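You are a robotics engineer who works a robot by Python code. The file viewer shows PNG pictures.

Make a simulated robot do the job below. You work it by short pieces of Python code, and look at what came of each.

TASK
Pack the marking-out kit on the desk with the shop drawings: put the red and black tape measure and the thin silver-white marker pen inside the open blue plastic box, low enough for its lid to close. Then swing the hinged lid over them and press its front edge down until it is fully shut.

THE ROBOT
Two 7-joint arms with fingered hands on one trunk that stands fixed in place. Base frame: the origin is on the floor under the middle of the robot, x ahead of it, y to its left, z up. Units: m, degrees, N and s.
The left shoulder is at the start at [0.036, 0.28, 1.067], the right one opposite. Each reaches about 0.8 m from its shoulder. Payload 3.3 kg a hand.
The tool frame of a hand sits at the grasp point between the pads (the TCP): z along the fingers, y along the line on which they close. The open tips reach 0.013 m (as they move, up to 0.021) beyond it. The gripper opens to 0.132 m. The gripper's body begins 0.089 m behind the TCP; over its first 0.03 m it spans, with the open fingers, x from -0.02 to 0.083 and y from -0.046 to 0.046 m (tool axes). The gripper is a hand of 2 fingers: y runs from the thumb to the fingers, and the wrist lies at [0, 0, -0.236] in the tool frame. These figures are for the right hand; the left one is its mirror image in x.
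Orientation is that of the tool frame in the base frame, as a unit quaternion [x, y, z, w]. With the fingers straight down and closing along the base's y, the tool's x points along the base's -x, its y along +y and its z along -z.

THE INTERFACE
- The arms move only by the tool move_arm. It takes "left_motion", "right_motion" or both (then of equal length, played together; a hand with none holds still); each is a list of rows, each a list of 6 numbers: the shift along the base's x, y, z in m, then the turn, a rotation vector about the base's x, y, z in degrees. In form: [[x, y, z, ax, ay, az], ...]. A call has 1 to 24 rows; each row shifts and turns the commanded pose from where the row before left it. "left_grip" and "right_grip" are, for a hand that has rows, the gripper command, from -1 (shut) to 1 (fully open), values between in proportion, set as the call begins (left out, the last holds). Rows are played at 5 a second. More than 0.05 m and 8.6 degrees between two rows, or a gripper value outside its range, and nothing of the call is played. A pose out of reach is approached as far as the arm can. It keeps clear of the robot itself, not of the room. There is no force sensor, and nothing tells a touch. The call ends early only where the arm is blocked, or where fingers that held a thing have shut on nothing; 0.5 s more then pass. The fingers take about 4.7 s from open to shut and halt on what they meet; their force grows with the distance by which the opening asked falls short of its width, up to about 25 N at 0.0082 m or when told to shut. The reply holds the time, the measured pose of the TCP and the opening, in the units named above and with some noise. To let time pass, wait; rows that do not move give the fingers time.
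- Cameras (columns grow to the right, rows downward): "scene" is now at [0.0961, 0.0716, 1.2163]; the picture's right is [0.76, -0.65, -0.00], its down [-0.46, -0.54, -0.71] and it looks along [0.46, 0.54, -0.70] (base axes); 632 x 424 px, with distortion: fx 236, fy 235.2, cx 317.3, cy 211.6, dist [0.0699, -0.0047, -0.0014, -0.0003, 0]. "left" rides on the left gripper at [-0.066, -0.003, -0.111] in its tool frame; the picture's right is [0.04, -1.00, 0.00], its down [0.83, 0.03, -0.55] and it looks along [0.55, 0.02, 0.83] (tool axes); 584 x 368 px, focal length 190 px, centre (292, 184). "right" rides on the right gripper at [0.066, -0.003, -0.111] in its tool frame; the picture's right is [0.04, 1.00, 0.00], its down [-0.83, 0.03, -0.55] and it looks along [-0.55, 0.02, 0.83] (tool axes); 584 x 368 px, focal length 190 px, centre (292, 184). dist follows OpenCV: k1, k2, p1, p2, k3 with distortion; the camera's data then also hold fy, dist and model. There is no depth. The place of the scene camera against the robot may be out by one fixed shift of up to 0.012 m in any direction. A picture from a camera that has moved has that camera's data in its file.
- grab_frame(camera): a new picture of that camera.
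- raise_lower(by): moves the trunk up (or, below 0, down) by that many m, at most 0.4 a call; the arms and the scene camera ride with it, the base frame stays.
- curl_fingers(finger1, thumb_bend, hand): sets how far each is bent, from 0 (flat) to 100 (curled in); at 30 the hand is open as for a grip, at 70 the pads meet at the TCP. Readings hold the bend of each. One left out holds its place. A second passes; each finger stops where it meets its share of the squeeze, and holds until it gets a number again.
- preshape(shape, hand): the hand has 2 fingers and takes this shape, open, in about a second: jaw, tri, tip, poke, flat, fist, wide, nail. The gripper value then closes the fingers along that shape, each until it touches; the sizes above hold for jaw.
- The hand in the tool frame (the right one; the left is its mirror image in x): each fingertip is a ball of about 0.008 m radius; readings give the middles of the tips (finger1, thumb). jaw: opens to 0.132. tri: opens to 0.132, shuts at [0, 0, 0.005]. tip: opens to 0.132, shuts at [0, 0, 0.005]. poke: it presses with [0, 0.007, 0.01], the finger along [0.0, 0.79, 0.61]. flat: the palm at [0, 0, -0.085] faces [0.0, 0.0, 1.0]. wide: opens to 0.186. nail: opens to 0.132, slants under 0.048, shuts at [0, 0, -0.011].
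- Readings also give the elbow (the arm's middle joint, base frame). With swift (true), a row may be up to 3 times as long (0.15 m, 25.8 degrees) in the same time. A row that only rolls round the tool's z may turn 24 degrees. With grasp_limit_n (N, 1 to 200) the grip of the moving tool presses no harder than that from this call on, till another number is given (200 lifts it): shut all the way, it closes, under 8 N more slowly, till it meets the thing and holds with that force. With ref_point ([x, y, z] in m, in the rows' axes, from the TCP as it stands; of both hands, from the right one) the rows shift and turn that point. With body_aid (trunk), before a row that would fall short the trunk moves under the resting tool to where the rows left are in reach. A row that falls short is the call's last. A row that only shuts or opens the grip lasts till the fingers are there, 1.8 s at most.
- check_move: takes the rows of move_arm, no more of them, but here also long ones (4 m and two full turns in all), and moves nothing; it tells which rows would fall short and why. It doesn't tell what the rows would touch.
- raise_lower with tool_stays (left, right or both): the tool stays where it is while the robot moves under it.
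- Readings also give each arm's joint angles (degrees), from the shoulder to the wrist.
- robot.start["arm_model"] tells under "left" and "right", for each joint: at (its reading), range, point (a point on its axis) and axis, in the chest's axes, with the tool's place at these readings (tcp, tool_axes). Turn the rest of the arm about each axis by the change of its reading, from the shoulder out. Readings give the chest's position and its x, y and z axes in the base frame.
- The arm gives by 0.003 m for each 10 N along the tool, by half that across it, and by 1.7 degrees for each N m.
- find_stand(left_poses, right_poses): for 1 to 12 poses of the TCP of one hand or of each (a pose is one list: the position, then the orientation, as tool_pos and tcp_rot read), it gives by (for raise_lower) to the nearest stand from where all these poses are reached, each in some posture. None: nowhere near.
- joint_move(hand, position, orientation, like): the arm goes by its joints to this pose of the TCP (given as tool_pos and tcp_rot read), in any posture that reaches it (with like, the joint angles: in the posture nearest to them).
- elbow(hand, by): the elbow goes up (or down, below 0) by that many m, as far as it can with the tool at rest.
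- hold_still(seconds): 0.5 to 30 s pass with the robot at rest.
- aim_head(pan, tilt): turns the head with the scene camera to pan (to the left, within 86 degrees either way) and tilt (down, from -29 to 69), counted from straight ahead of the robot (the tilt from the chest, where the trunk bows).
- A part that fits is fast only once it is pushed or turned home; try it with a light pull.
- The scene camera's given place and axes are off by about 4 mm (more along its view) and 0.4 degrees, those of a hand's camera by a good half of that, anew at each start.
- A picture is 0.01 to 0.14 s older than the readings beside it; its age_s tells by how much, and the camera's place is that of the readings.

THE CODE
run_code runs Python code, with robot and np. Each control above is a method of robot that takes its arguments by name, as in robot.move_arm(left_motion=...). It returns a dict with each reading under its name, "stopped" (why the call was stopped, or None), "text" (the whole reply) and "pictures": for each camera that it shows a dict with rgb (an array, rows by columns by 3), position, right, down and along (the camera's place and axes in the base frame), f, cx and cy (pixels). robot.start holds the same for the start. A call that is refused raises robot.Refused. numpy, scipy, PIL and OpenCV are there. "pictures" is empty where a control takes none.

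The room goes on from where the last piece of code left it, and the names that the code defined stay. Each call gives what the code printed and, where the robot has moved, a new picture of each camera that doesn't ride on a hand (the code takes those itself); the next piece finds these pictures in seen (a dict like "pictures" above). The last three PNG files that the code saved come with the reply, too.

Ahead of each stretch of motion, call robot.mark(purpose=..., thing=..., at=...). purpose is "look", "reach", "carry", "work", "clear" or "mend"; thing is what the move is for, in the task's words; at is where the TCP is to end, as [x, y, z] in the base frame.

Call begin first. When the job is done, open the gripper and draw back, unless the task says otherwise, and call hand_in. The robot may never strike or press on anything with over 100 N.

Request:
begin()

```text
The code runs in /workdir/runs/start0.
clock: 0.0
left_tool_pos: [0.2157, 0.2708, 0.9985]
left_tcp_rot: [0.0, 1.0, -0.001, 0.001]
left_grip_width: 0.1318
left_shape: jaw
left_bend: [30.0, 30.0]
left_fingertips: [[-0.0005, 0.074, 0.0054], [-0.0006, -0.0745, 0.0058]]
left_joint angles: [-2.6, 137.2, 59.1, 140.3, -63.0, 59.5, -84.4]
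left_elbow: [0.0791, 0.4606, 1.293]
right_tool_pos: [0.2784, 0.0557, 1.1212]
right_tcp_rot: [-0.001, 1.0, -0.001, -0.001]
right_grip_width: 0.1318
right_shape: jaw
right_bend: [30.0, 30.0]
right_fingertips: [[-0.0003, 0.074, 0.0043], [-0.0001, -0.0748, 0.0051]]
right_joint angles: [167.7, -18.5, -131.3, 62.9, 21.9, 92.4, 163.1]
right_elbow: [0.1304, -0.1701, 1.3181]
trunk travel left (down, up): [-0.349, 0.412]
chest position: [0.0188, 0.003, 1.0669]
chest axes: [[0.9969, -0.0005, -0.0793], [0.0004, 1.0, -0.0018], [0.0793, 0.0017, 0.9969]]
head pan, tilt: [49.7, 44.5]
at 0 s; pictures: scene
```

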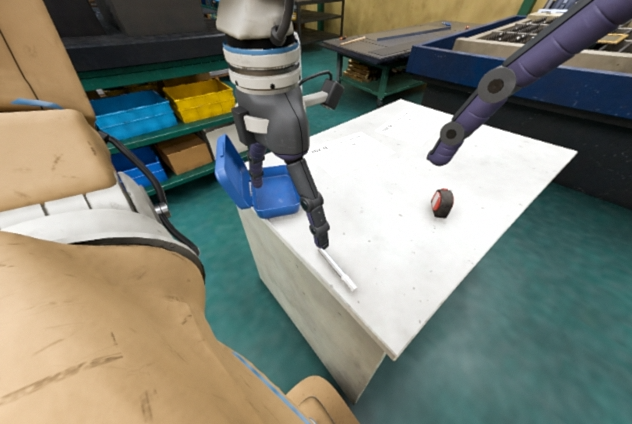

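```python
from PIL import Image
import cv2
print(robot.start.keys())
print(robot.start['arm_model'])
P={}
for c in ['scene','left','right']:
    r=robot.grab_frame(camera=c)
    p=r['pictures'][c]; P[c]=p
    print(c,{k:v for k,v in p.items() if k!='rgb'})
    Image.fromarray(p['rgb']).resize((p['rgb'].shape[1]*2,p['rgb'].shape[0]*2),Image.LANCZOS).save(f'{c}0.png')
```

```text
dict_keys(['stopped', 'text', 'clock', 'left_tool_pos', 'left_tcp_rot', 'left_grip_width', 'left_shape', 'left_bend', 'left_fingertips', 'left_joint angles', 'left_elbow', 'right_tool_pos', 'right_tcp_rot', 'right_grip_width', 'right_shape', 'right_bend', 'right_fingertips', 'right_joint angles', 'right_elbow', 'trunk travel left (down, up)', 'chest position', 'chest axes', 'head pan, tilt', 'pictures', 'arm_model'])
{'left': {'at': [-2.58, 137.18, 59.06, 140.25, -63.0, 59.48, -84.36], 'range': [[-66.0, 170.0], [-23.0, 147.0], [-147.0, 147.0], [2.0, 144.0], [-84.0, 84.0], [-115.0, 115.0], [-172.0, 172.0]], 'point': [[0.0174, 0.2123, 0.0012], [0.0174, 0.2783, 0.0013], [0.0201, 0.3376, 0.0654], [0.0417, 0.458, 0.2309], [0.1175, 0.2736, 0.2154], [0.1808, 0.2677, 0.1845], [0.1853, 0.2678, 0.1297]], 'axis': [[0.0001, -1.0, -0.0018], [0.9991, 0.0002, -0.0426], [-0.0311, -0.6784, -0.734], [0.8419, 0.378, -0.3851], [-0.4341, 0.0506, -0.8995], [0.0966, 0.9953, 0.0093], [-0.081, -0.0015, 0.9967]], 'slides': [False, False, False, False, False, False, False], 'tcp': [0.2, 0.268, -0.0511], 'tool_axes': [[-0.9967, -0.0012, -0.081], [-0.0013, 1.0, 0.0014], [0.081, 0.0015, -0.9967]]}, 'right': {'at': [167.68, -18.54, -131.32, 62.95, 21.9, 92.39, 163.14], 'range': [[-66.0, 170.0], [-23.0, 147.0], [-147.0, 147.0], [2.0, 144.0], [-84.0, 84.0], [-115.0, 115.0], [-172.0, 172.0]], 'point': [[0.0175, -0.2161, 0.0004],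 [0.0175, -0.2821, 0.0003], [0.0349, -0.2545, 0.0813], [0.0926, -0.1698, 0.2598], [0.2129, -0.0168, 0.306], [0.2331, 0.0508, 0.3107], [0.2375, 0.051, 0.2559]], 'axis': [[0.0001, -1.0, -0.0018], [0.9775, 0.0005, -0.211], [0.2, 0.3163, 0.9273], [-0.7785, 0.626, -0.0456], [-0.0924, -0.0425, 0.9948], [-0.9539, 0.2904, -0.0762], [0.0804, 0.0026, -0.9968]], 'slides': [False, False, False, False, False, False, False], 'tcp': [0.2521, 0.0514, 0.0752], 'tool_axes': [[-0.9968, 0.0004, -0.0804], [0.0002, 1.0, 0.0026], [0.0804, 0.0026, -0.9968]]}}
scene {'position': array([0.0961, 0.0716, 1.2163]), 'right': array([ 7.621e-01, -6.474e-01, -6.000e-04]), 'down': array([-0.4555, -0.5355, -0.7112]), 'along': array([ 0.4601,  0.5423, -0.703 ]), 'f': 236.0, 'cx': 317.3, 'cy': 211.6, 'fy': 235.2, 'dist': array([ 0.0699, -0.0047, -0.0014, -0.0003,  0.    ]), 'model': 'radial', 'age_s': 0.1}
left {'position': array([0.2813, 0.2708, 1.1091]), 'right': array([-0.041 , -0.9992,  0.0029]), 'down': array([-0.8318,  0.0357,  0.554 ]), 'along': array([-0.5536,  0.0203, -0.8325]), 'f': 189.9, 'cx': 292.0, 'cy': 184.0, 'age_s': 0.121}
right {'position': array([0.213 , 0.0519, 1.2326]), 'right': array([-4.220e-02,  9.991e-01, -9.000e-04]), 'down': array([0.8334, 0.0356, 0.5516]), 'along': array([ 0.5512,  0.0225, -0.834 ]), 'f': 189.9, 'cx': 292.0, 'cy': 184.0, 'age_s': 0.126}
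at 0 s; pictures: scene0.png, left0.png, right0.png
```

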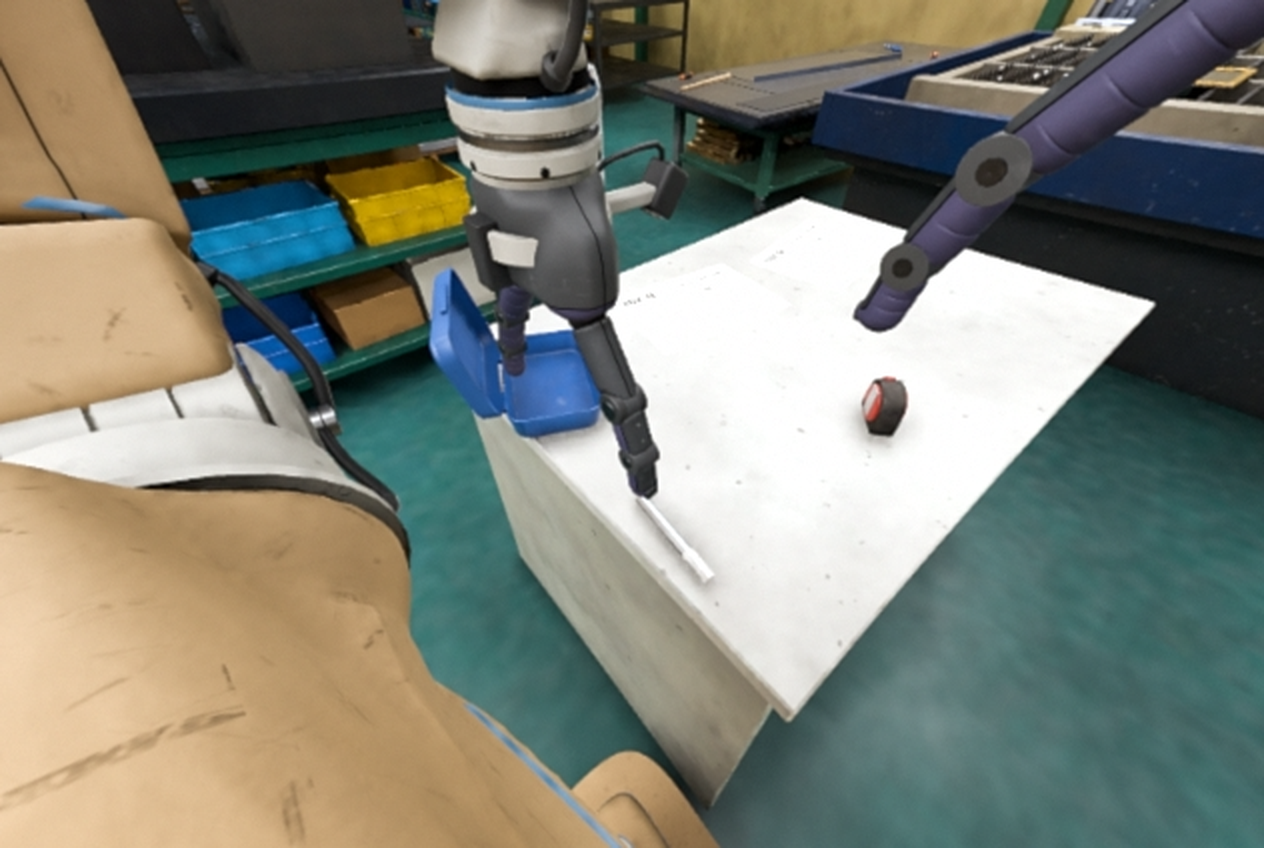

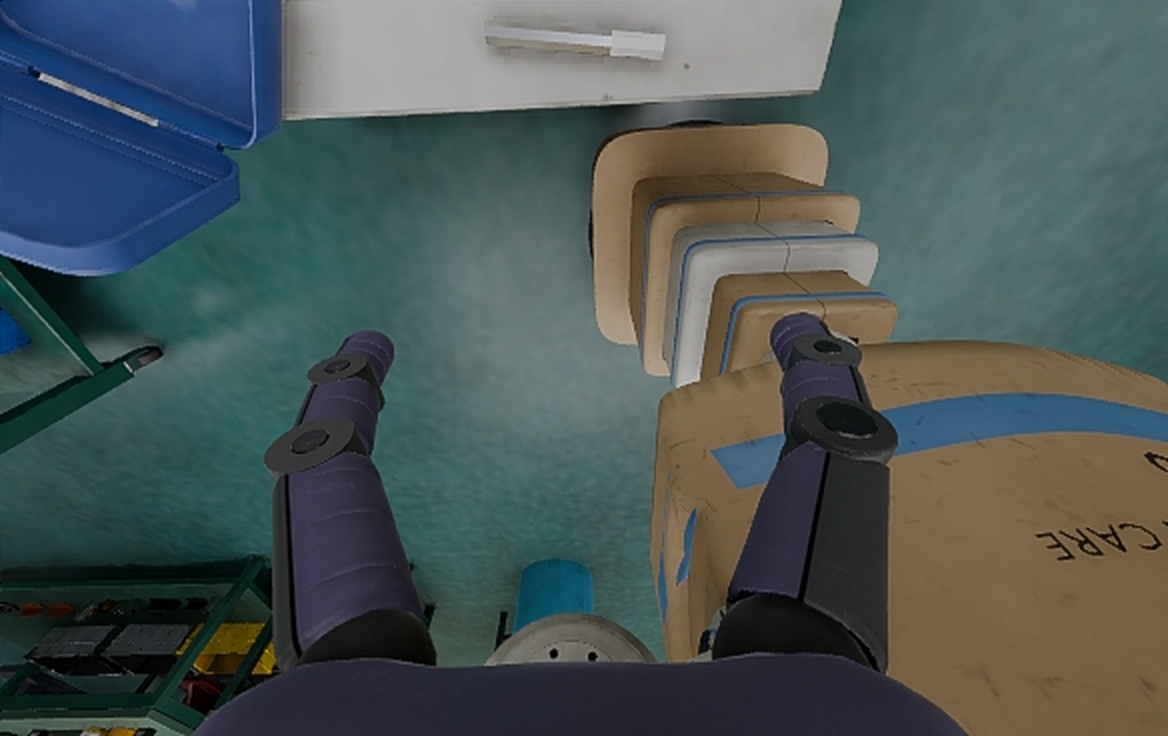

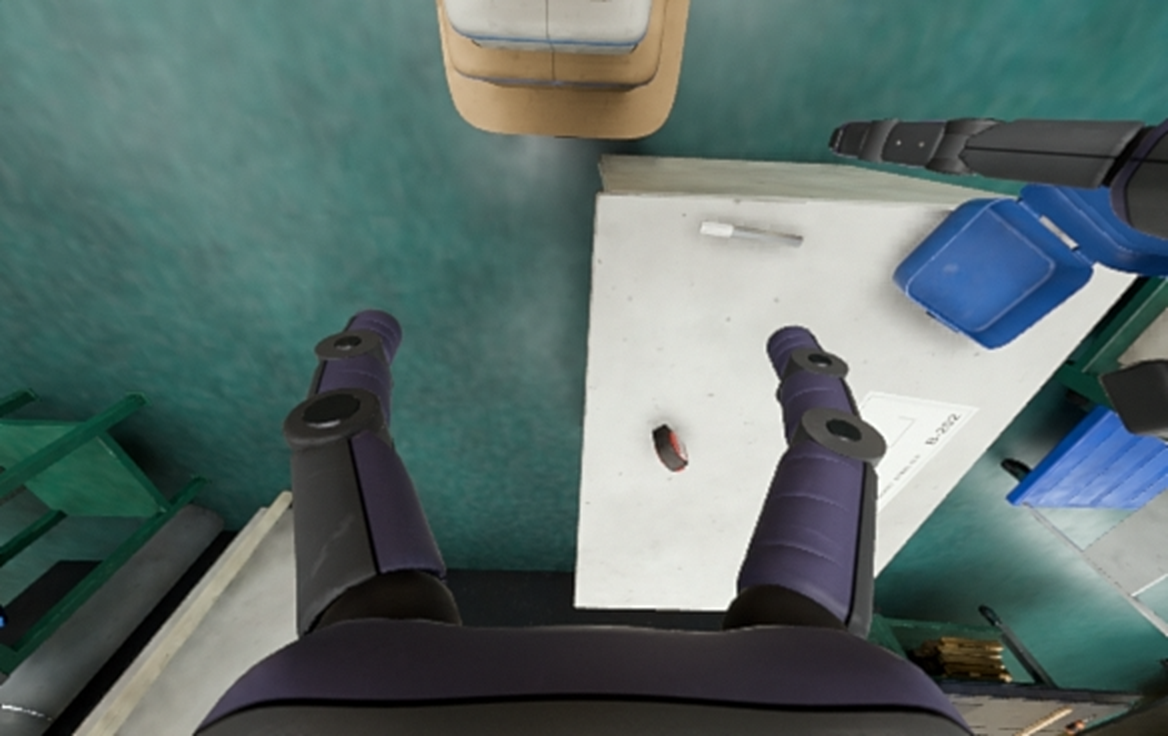

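```python
from scipy.spatial.transform import Rotation as R
np.set_printoptions(precision=4,suppress=True)
def ray(p,u,v):
    fx=p['f'];fy=p.get('fy',fx)
    if 'dist' in p:
        K=np.array([[fx,0,p['cx']],[0,fy,p['cy']],[0,0,1]])
        x,y=cv2.undistortPoints(np.array([[[u,v]]],float),K,np.array(p['dist']))[0,0]
    else:
        x=(u-p['cx'])/fx;y=(v-p['cy'])/fy
    d=x*np.array(p['right'])+y*np.array(p['down'])+np.array(p['along'])
    return np.array(p['position']),d/np.linalg.norm(d)
def onz(p,u,v,z):
    o,d=ray(p,u,v); return o+d*(z-o[2])/d[2]
def proj(p,X):
    X=np.atleast_2d(X)-np.array(p['position'])
    x=X@p['right'];y=X@p['down'];z=X@p['along']
    x=x/z;y=y/z
    if 'dist' in p:
        k1,k2,p1,p2,k3=p['dist'];r2=x*x+y*y;s=1+k1*r2+k2*r2**2+k3*r2**3
        x,y=x*s+2*p1*x*y+p2*(r2+2*x*x),y*s+p1*(r2+2*y*y)+2*p2*x*y
    return np.stack([p['f']*x+p['cx'],p.get('fy',p['f'])*y+p['cy']],1)
def tri(obs):
    A=np.zeros((3,3));b=np.zeros(3);rs=[]
    for p,u,v in obs:
        o,d=ray(p,u,v);M=np.eye(3)-np.outer(d,d);A+=M;b+=M@o;rs.append((o,M))
    X=np.linalg.solve(A,b)
    return X,[round(float(np.linalg.norm(M@(X-o))),4) for o,M in rs]
from PIL import ImageDraw
def crop(p,box,s,name,pts=None,grid=10,gain=None):
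    x0,y0,x1,y1=box
    a=p['rgb']
    if gain: a=np.clip(255*(a/255.)**gain,0,255).astype(np.uint8)
    im=Image.fromarray(a).crop(box).resize(((x1-x0)*s,(y1-y0)*s),Image.BICUBIC)
    d=ImageDraw.Draw(im)
    if grid:
        for x in range((x0//grid+1)*grid,x1,grid):
            X=(x-x0+.5)*s; d.line([(X,0),(X,8)],fill=(255,255,0)); d.text((X-8,10),str(x),fill=(255,0,255))
        for y in range((y0//grid+1)*grid,y1,grid):
            Y=(y-y0+.5)*s; d.line([(0,Y),(8,Y)],fill=(255,255,0)); d.text((10,Y-5),str(y),fill=(255,0,255))
    if pts is not None:
        for u,v in pts:
            X=(u-x0+.5)*s;Y=(v-y0+.5)*s; d.ellipse([X-1.5,Y-1.5,X+1.5,Y+1.5],fill=(255,60,0))
    im.save(name)
crop(P['scene'],(200,120,380,305),6,'a.png')
crop(P['right'],(430,80,584,185),8,'b.png')
crop(P['scene'],(415,175,470,230),16,'c.png')
print('corner',tri([(P['scene'],395,356.5),(P['right'],298,96.5),(P['left'],410,45)]))
print('pen cap end',tri([(P['scene'],354,288.5),(P['right'],350,114),(P['left'],332,23)]))
print('pen other end',tri([(P['right'],401,120),(P['left'],242.5,16)]))
print('far corner',tri([(P['scene'],577,151),(P['right'],287,303)]))
print('tape',tri([(P['scene'],442.5,202),(P['right'],335,223.5)]))
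```

```text
corner (array([0.29  , 0.0732, 0.7157]), [0.0055, 0.0038, 0.0018])
pen cap end (array([0.323 , 0.2077, 0.7283]), [0.0048, 0.0037, 0.0014])
pen other end (array([0.3369, 0.3438, 0.7222]), [0.0008, 0.0008])
far corner (array([1.2879, 0.0734, 0.7449]), [0.0031, 0.0031])
tape (array([0.6745, 0.2192, 0.7692]), [0.0022, 0.0022])
at 0 s; pictures: a.png, b.png, c.png
```

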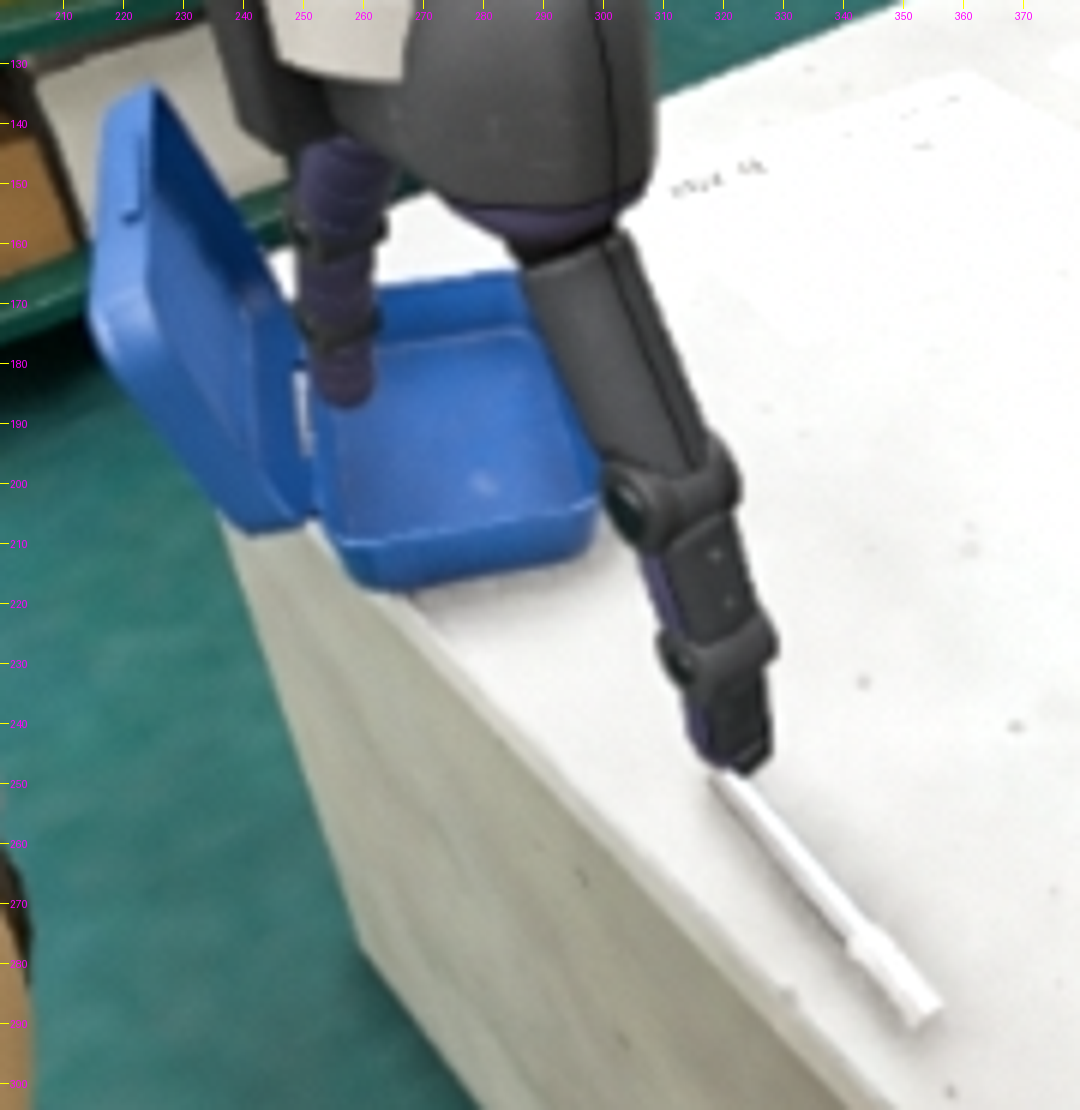

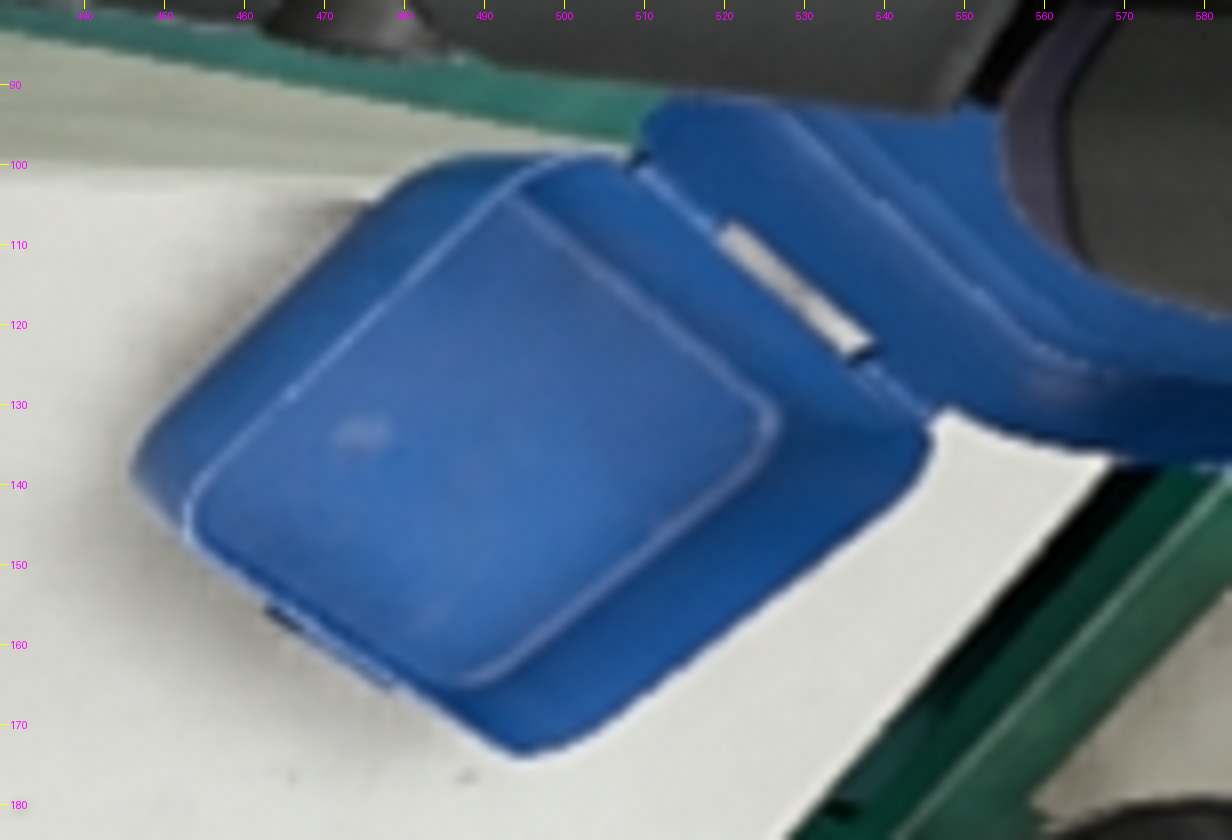

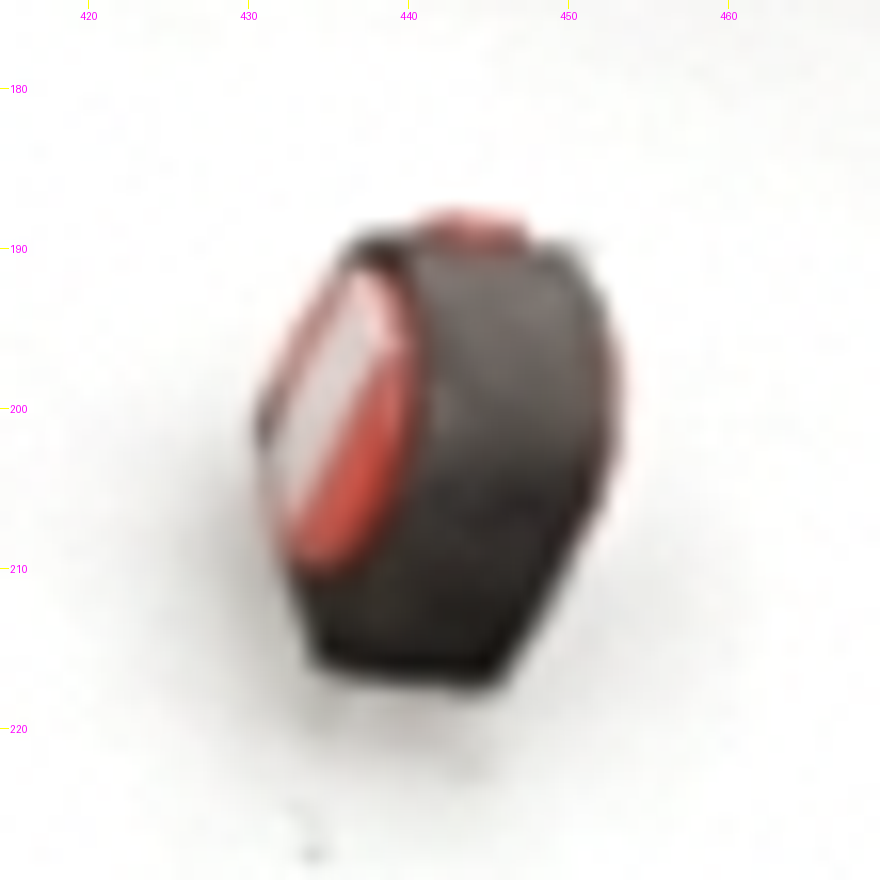

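```python
crop(P['left'],(0,0,160,150),7,'a.png')
crop(P['right'],(315,200,360,245),18,'b.png')
crop(P['left'],(230,0,430,70),6,'c.png')
```

```text
at 0 s; pictures: a.png, b.png, c.png
```

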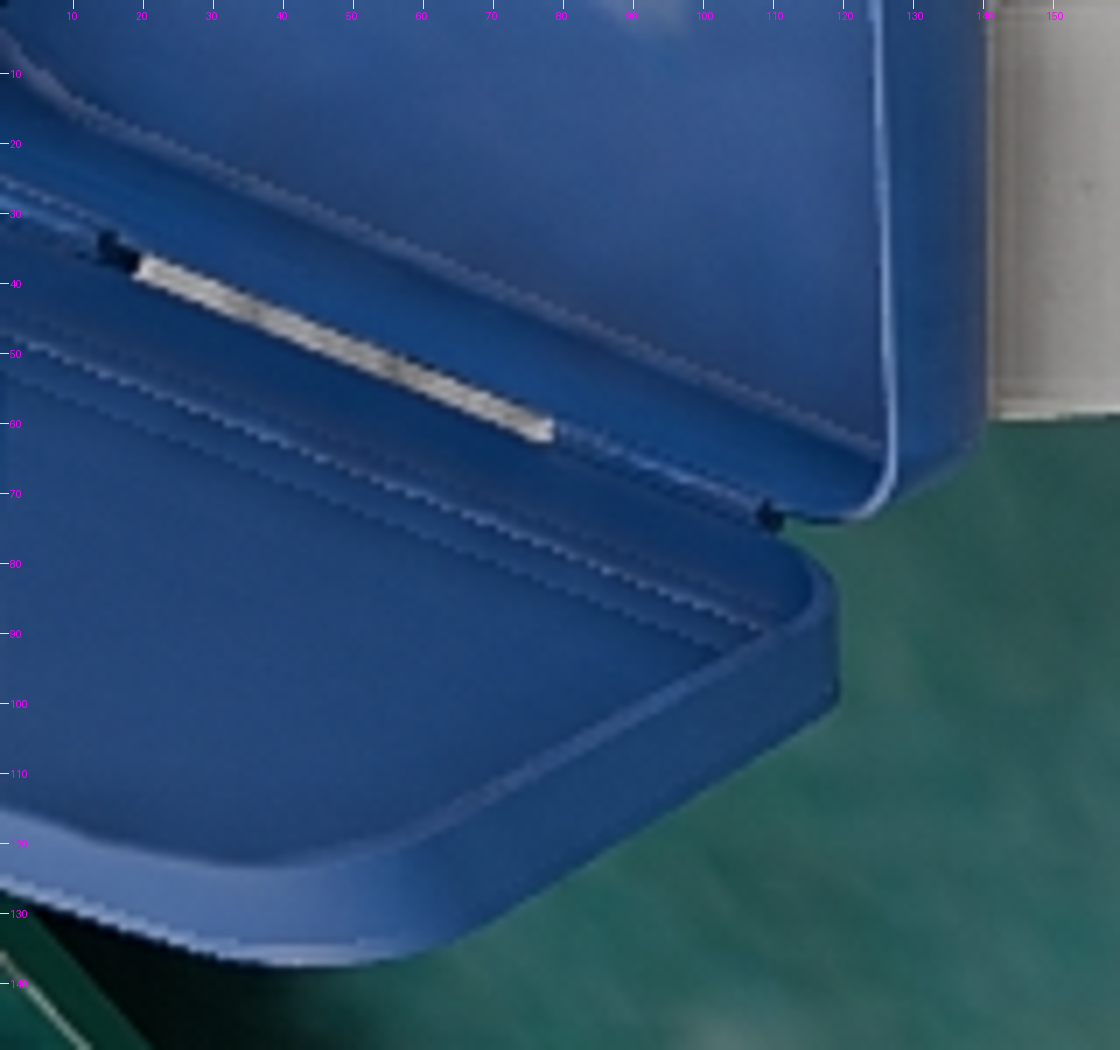

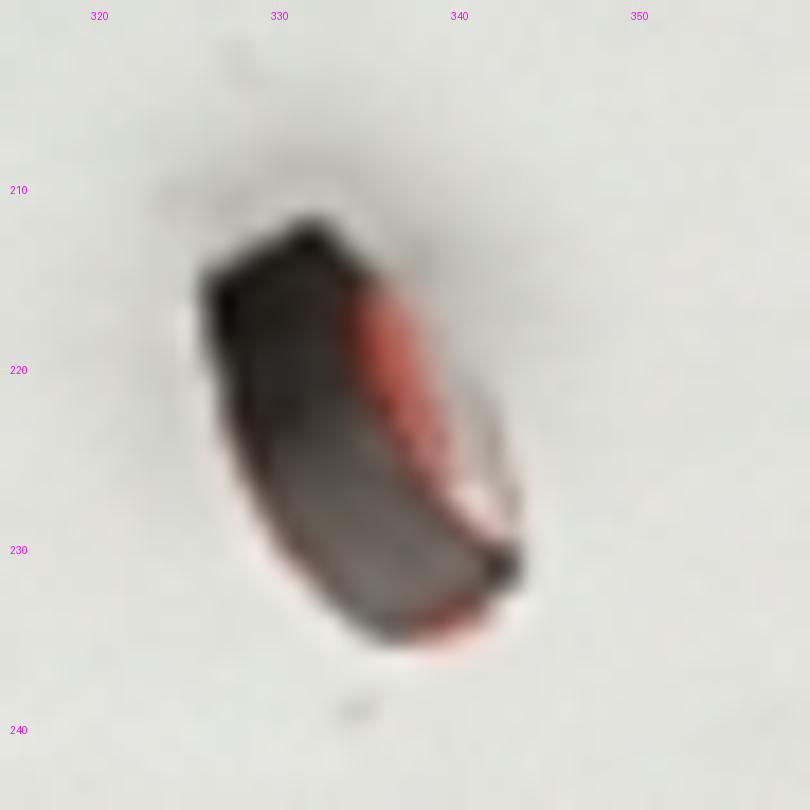

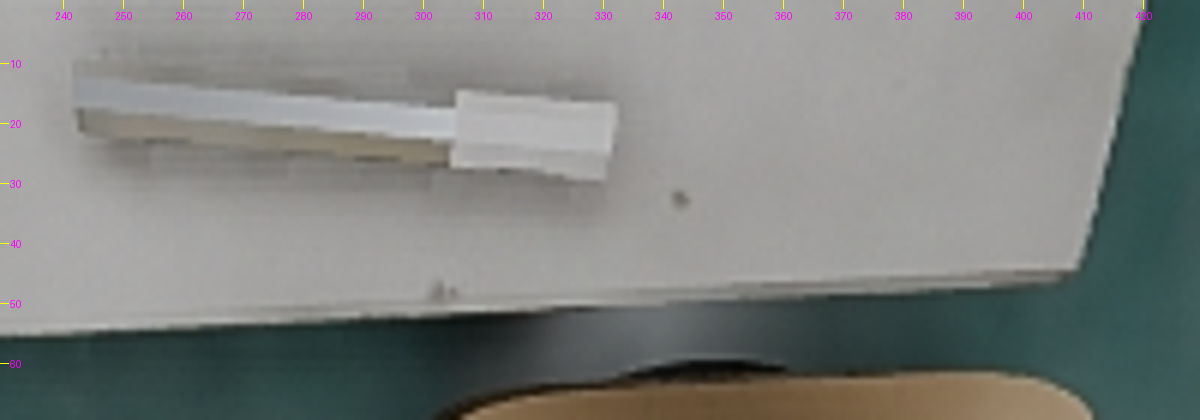

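```python
S,L,Rr=P['scene'],P['left'],P['right']
print('hinge near end',tri([(L,109.5,73.3),(Rr,509,99.5),(S,251.5,205.5)]),tri([(L,109.5,73.3),(Rr,509,99.5)]))
print('gap near',tri([(L,78.5,61),(Rr,520,108),(S,250.7,195)]),tri([(L,78.5,61),(Rr,520,108)]))
print('gap far',tri([(L,16.5,35.5),(Rr,537.3,123.8),(S,249.5,180.5)]),tri([(L,16.5,35.5),(Rr,537.3,123.8)]))
print('corner',tri([(Rr,298,96.5),(L,409,44.5)]))
crop(P['right'],(285,70,445,200),7,'a.png',gain=2)
crop(P['scene'],(300,200,480,370),6,'b.png',gain=3)
```

```text
hinge near end (array([0.2722, 0.5669, 0.7517]), [0.0001, 0.0027, 0.0026]) (array([0.2726, 0.5754, 0.7407]), [0.0008, 0.0008])
gap near (array([0.2895, 0.5993, 0.7589]), [0.0009, 0.0038, 0.0036]) (array([0.2914, 0.6209, 0.7356]), [0.0004, 0.0004])
gap far (array([0.3245, 0.6733, 0.7537]), [0.0008, 0.0027, 0.002]) (array([0.3285, 0.7017, 0.729 ]), [0.0007, 0.0007])
corner (array([0.2922, 0.0701, 0.7098]), [0.0005, 0.0005])
at 0 s; pictures: a.png, b.png
```

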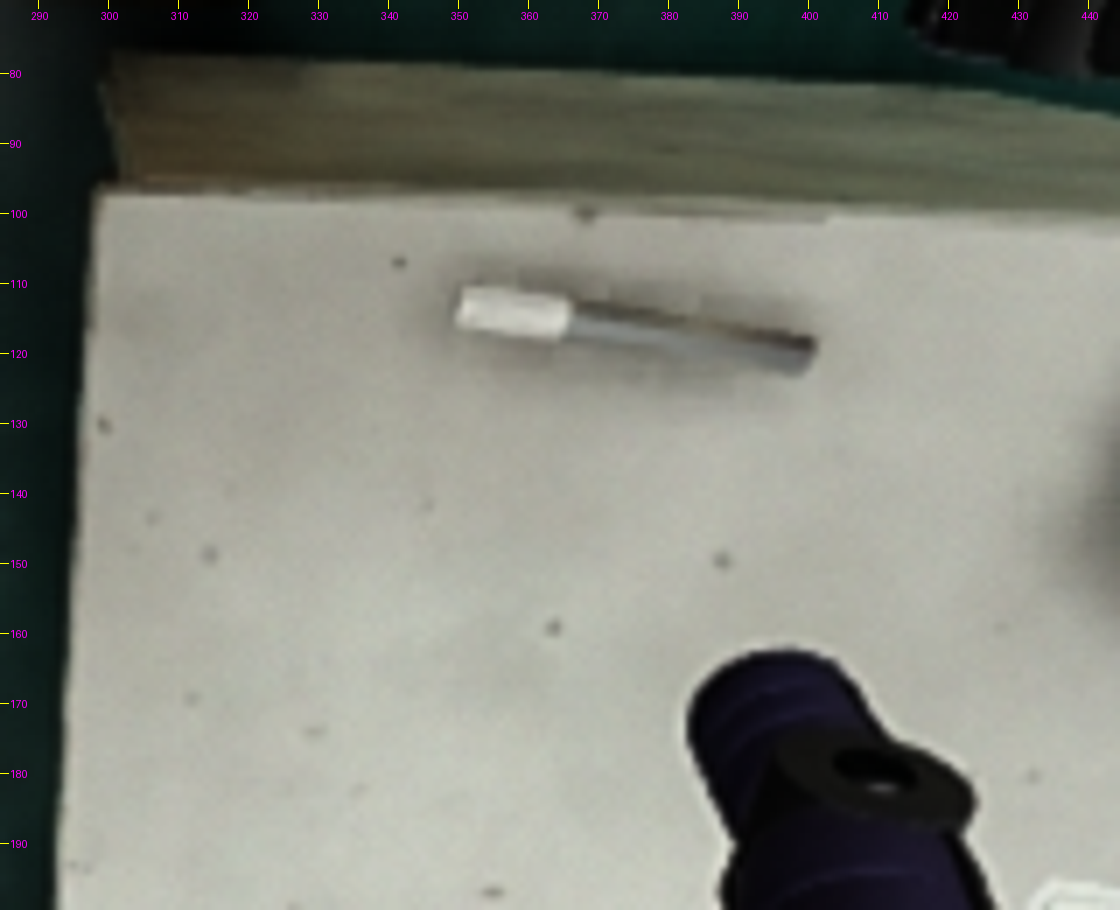

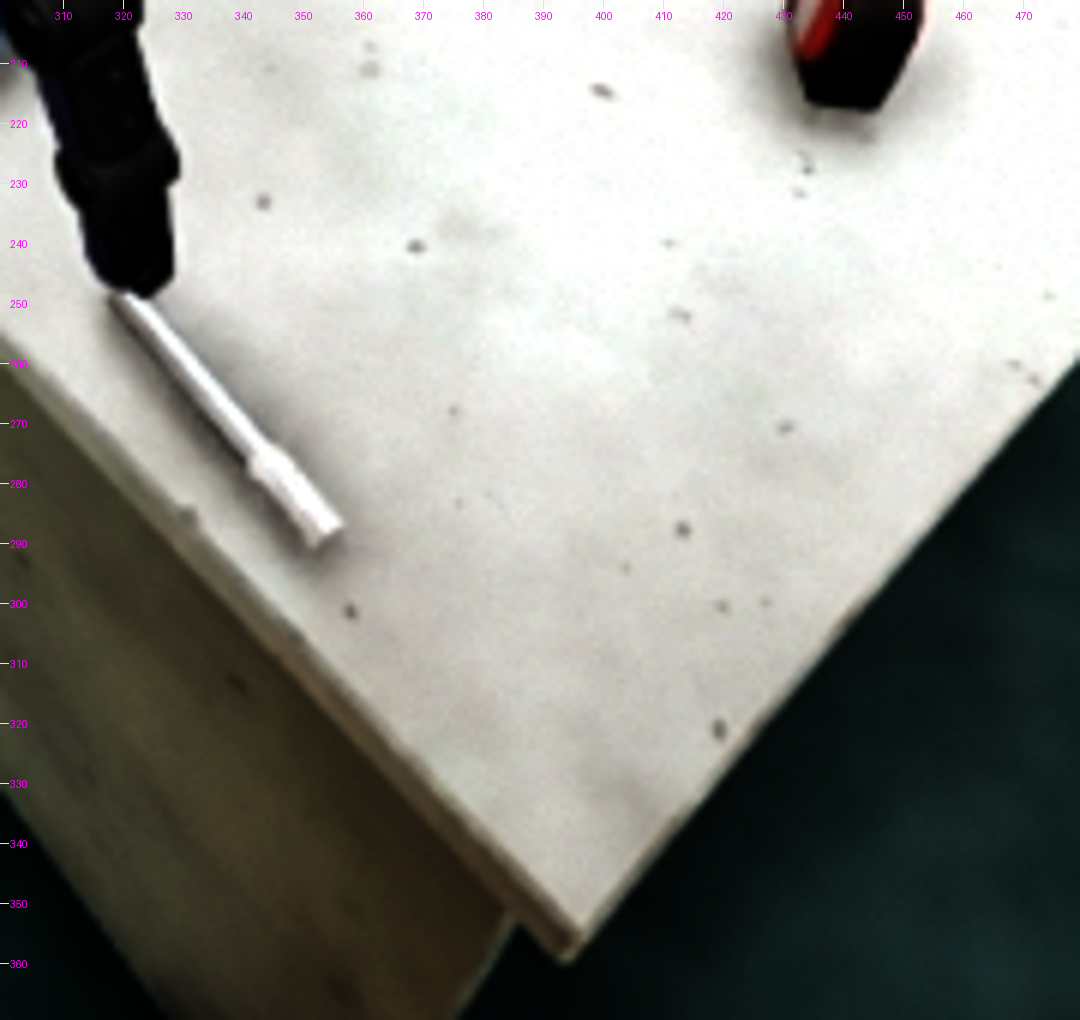

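```python
from scipy.optimize import least_squares
def adj(p,c):
    # c: shift (camera axes) + rotvec (camera axes)
    M=np.stack([p['right'],p['down'],p['along']],1)
    q=dict(p);q['position']=np.array(p['position'])+M@c[:3]
    M2=M@R.from_rotvec(c[3:]).as_matrix()
    q['right'],q['down'],q['along']=M2[:,0],M2[:,1],M2[:,2]
    return q
desk=[dict(left=(342.8,32.6),right=(341.5,107),scene=(357.8,301.3)),
dict(left=(302.8,48),right=(368,100.2),scene=(330.7,285)),
dict(right=(387.6,149.6),scene=(343.3,233)),dict(right=(363.5,159.2),scene=(368.7,240.4)),
dict(right=(314.4,148.7),scene=(413.2,287.6)),dict(right=(299.3,130.2),scene=(419.2,321)),
dict(right=(354.7,197),scene=(399.7,214.6)),dict(right=(329.3,174),scene=(413,252)),
dict(right=(298.4,97),left=(409,44),scene=(396,355)),dict(scene=(577,151),right=(287,303))]
hin=[dict(left=(109.5,73.3),right=(509,99.5),scene=(251.5,205.5)),dict(left=(16.5,35.5),right=(537.3,123.8),scene=(249.5,180.5))]
def res(x):
    cams={k:adj(P[k],x[6*i:6*i+6]) for i,k in enumerate(['scene','left','right'])}
    r=list(x[:3]/.007)+list(x[3:6]/np.radians(.3))
    for i in (1,2): r+=list(x[6*i:6*i+3]/.002)+list(x[6*i+3:6*i+6]/np.radians(.25))
    for j,o in enumerate(desk+hin):
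        X=[x[20+2*j],x[21+2*j],x[18] if j<len(desk) else x[19]]
        for k,uv in o.items(): r+=list((proj(cams[k],X)[0]-uv)/.5)
    return np.array(r)
x0=np.r_[np.zeros(18),.72,.75,np.concatenate([onz(Rr,*o['right'],.72)[:2] for o in desk+hin])]
s=least_squares(res,x0,x_scale=.01);x=s.x
cov=np.linalg.inv(s.jac.T@s.jac)
print(s.cost,x[:18].reshape(3,6),x[18:20],np.sqrt(np.diag(cov))[18:20]);print(x[20:].reshape(-1,2))
C={k:x[6*i:6*i+6] for i,k in enumerate(['scene','left','right'])}
S,L,Rr=[adj(P[k],C[k]) for k in ['scene','left','right']]
zd=x[18];zh=x[19]
for n,uv in dict(a=(493,102.5),b=(455,139.5),c=(455,149),d=(491,172.5),e=(504,171),f=(543,141.5),g=(543,130),h=(510,101),l1=(463,156),l2=(478,165.5)).items(): print(n,onz(Rr,*uv,zh))
print('tape bottom',onz(Rr,326,214.7,zd),onz(Rr,332,211.5,zd),onz(S,434,216.5,zd),onz(S,446,217.5,zd))
print('tape button',tri([(S,444,188.5),(Rr,339.5,234.8)]))
print('pen',tri([(S,354,288.5),(Rr,350,113.5),(L,331.5,23)]),tri([(Rr,400.5,120.3),(L,242.5,16)]))
```

```text
3.5660139447824952 [[ 0.0061  0.0021 -0.0022 -0.0009 -0.0029  0.0013]
 [ 0.0004 -0.0006  0.0006  0.0003  0.0014  0.    ]
 [ 0.0009  0.0002 -0.0009 -0.0013  0.0003  0.002 ]] [0.7148 0.7564] [0.0057 0.008 ]
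[[0.3123 0.1849]
 [0.294  0.25  ]
 [0.4246 0.3418]
 [0.4581 0.2793]
 [0.4307 0.1273]
 [0.3775 0.0792]
 [0.6014 0.2848]
 [0.5144 0.1831]
 [0.2926 0.0726]
 [1.3577 0.0722]
 [0.2724 0.5611]
 [0.3245 0.669 ]]
a [0.2803 0.5281 0.7564]
b [0.3724 0.4853 0.7564]
c [0.3984 0.499  0.7564]
d [0.4656 0.6408 0.7564]
e [0.4592 0.6752 0.7564]
f [0.3684 0.7192 0.7564]
g [0.3388 0.6957 0.7564]
h [0.2755 0.5657 0.7564]
l1 [0.4176 0.5315 0.7564]
l2 [0.4447 0.5898 0.7564]
tape bottom [0.6865 0.1972 0.7148] [0.6701 0.2168 0.7148] [0.6693 0.2171 0.7148] [0.6911 0.1932 0.7148]
tape button (array([0.7261, 0.2421, 0.7735]), [0.0002, 0.0002])
pen (array([0.3238, 0.2066, 0.7265]), [0.0013, 0.0015, 0.0006]) (array([0.3367, 0.3416, 0.7284]), [0.0002, 0.0002])
at 0 s; pictures: none, as the robot has not moved
```

```python
def rrect(D,W,r,n=12,m=25):
    pts=[]
    cs=[(D/2-r,W/2-r,0),(-D/2+r,W/2-r,90),(-D/2+r,-W/2+r,180),(D/2-r,-W/2+r,270)]
    arcs=[np.array([[a+r*np.cos(t),b+r*np.sin(t)] for t in np.radians(np.linspace(t0,t0+90,n))]) for a,b,t0 in cs]
    for i in range(4):
        pts+=list(arcs[i]); pts+=list(np.linspace(arcs[i][-1],arcs[(i+1)%4][0],m)[1:-1])
    pts.append(pts[0])
    return np.array(pts)
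def boxcurves(b,zd):
    cx,cy,yaw,D,W,r,zr,ang,hl,ho=b
    Rz=R.from_euler('z',yaw).as_matrix();c=np.array([cx,cy,0])
    q=rrect(D,W,r)
    f=lambda z,q=q:np.c_[q,np.full(len(q),z)]
    h=np.array([-D/2-ho,0,zr]);Ry=R.from_euler('y',-ang).as_matrix()
    w=lambda X:X@Rz.T+c
    return dict(rim=w(f(zr)),bot=w(f(zd+.004)),lrim=w((f(zr)-h)@Ry.T+h),ltop=w((f(zr+hl)-h)@Ry.T+h))
def dcurve(c,pt):
    a=c[:-1];b=c[1:];d=b-a;t=np.clip(((pt-a)*d).sum(1)/((d*d).sum(1)+1e-12),0,1)
    return np.min(np.linalg.norm(a+d*t[:,None]-pt,axis=1))
obs=[(Rr,'rim',[(493,102.5),(480,115),(466,128.7),(455,139.5),(452.7,145),(456,149.3),(470,158.5),(485,168.5),(495,174),(504,171),(520,158.7),(543,141.5),(546,135),(540,127.5),(503,99)]),
(L,'rim',[(124.3,2),(125.3,30),(126.5,60),(125,71),(119,73.7),(100,68),(5,26.5)]),
(S,'rim',[(259,209.7),(270,208.7),(285,206),(297,203),(265,167),(283,164.5),(253.5,203)]),
(L,'lrim',[(116,85),(100,96),(80,108),(60,118.5),(38,123.3),(15,119.5),(2,115)]),
(S,'lrim',[(224.5,134.5),(224,150),(224,168),(230,180),(240,195),(248,205),(235,147),(243,160)]),
(L,'ltop',[(118,100.5),(100,111.5),(80,124),(60,136),(40,136.5),(15,131)]),
(S,'ltop',[(217,140),(215,160),(214.5,173),(222,186),(235,203)]),
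(Rr,'bot',[(447,135),(460,121.5),(475,106.5)]),(L,'bot',[(140.3,5),(140.3,55)]),(S,'bot',[(270,217.7),(290,213.7)])]
def resb(b):
    cv=boxcurves(b,zd);r=[]
    for p,k,pts in obs:
        c=proj(p,cv[k]); r+=[dcurve(c,np.array(q)) for q in pts]
    return np.array(r)
b0=[.37,.595,np.radians(-26),.135,.18,.02,.756,np.radians(110),.025,.002]
s=least_squares(resb,b0,x_scale=[.01,.01,.1,.01,.01,.01,.01,.1,.01,.01],loss='soft_l1');B=s.x
print(B,np.degrees(B[[2,7]]),s.cost,np.round(s.fun,1))
cv=boxcurves(B,zd);allp=np.vstack(list(cv.values()))
crop(S,(200,120,320,230),8,'a.png',proj(S,allp));crop(Rr,(430,80,584,185),7,'b.png',proj(Rr,allp));crop(L,(0,0,160,150),6,'c.png',proj(L,allp))
def ori(yaw,tilt):
    # yaw from the start orientation; tilt>0: fingers lean to the camera side (left hand)
    return R.from_euler('z',yaw,degrees=True)*R.from_euler('y',-tilt,degrees=True)*R.from_quat([0,1,0,0])
def pose(p,r): return [float(v) for v in list(p)+list(r.as_quat())]
for t in (50,60,70):
    g=pose([.70,.222,.75],ori(-52,t)); pl=pose([.36,.62,.74],ori(-26,t-90))
    print(t,ori(-52,t).as_matrix()[:,2],robot.find_stand(left_poses=[g])['text'],'|',robot.find_stand(left_poses=[pl])['text'],'|',robot.find_stand(left_poses=[g,pl])['text'])
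```

```text
[ 0.3722  0.6038 -0.4533  0.1376  0.2106  0.0208  0.7542  1.8453  0.0215
  0.0041] [-25.9732 105.7275] 10.5386201259868 [0.4 0.2 0.  0.2 0.1 0.1 0.3 0.4 0.6 0.  0.2 0.2 0.2 1.1 0.5 0.4 0.4 0.5
 0.6 0.1 0.6 1.7 0.4 0.3 0.2 0.4 0.2 0.1 1.3 1.6 0.1 0.9 0.4 0.3 0.5 0.3
 0.4 0.7 1.3 1.7 0.7 1.1 1.1 0.9 0.1 0.2 0.2 0.6 0.5 0.9 0.5 0.  0.2 0.2
 0.2 1.1 0.7 0.6 0.6 0.7 0.3 0.1]
50 [ 0.4716 -0.6037 -0.6428] by: -0.3 | by: -0.2 | by: -0.2
60 [ 0.5332 -0.6824 -0.5   ] by: -0.3 | by: -0.2 | by: -0.2
70 [ 0.5785 -0.7405 -0.342 ] by: -0.3 | by: -0.2 | by: -0.2
at 0 s; pictures: scene, a.png, b.png, c.png
```

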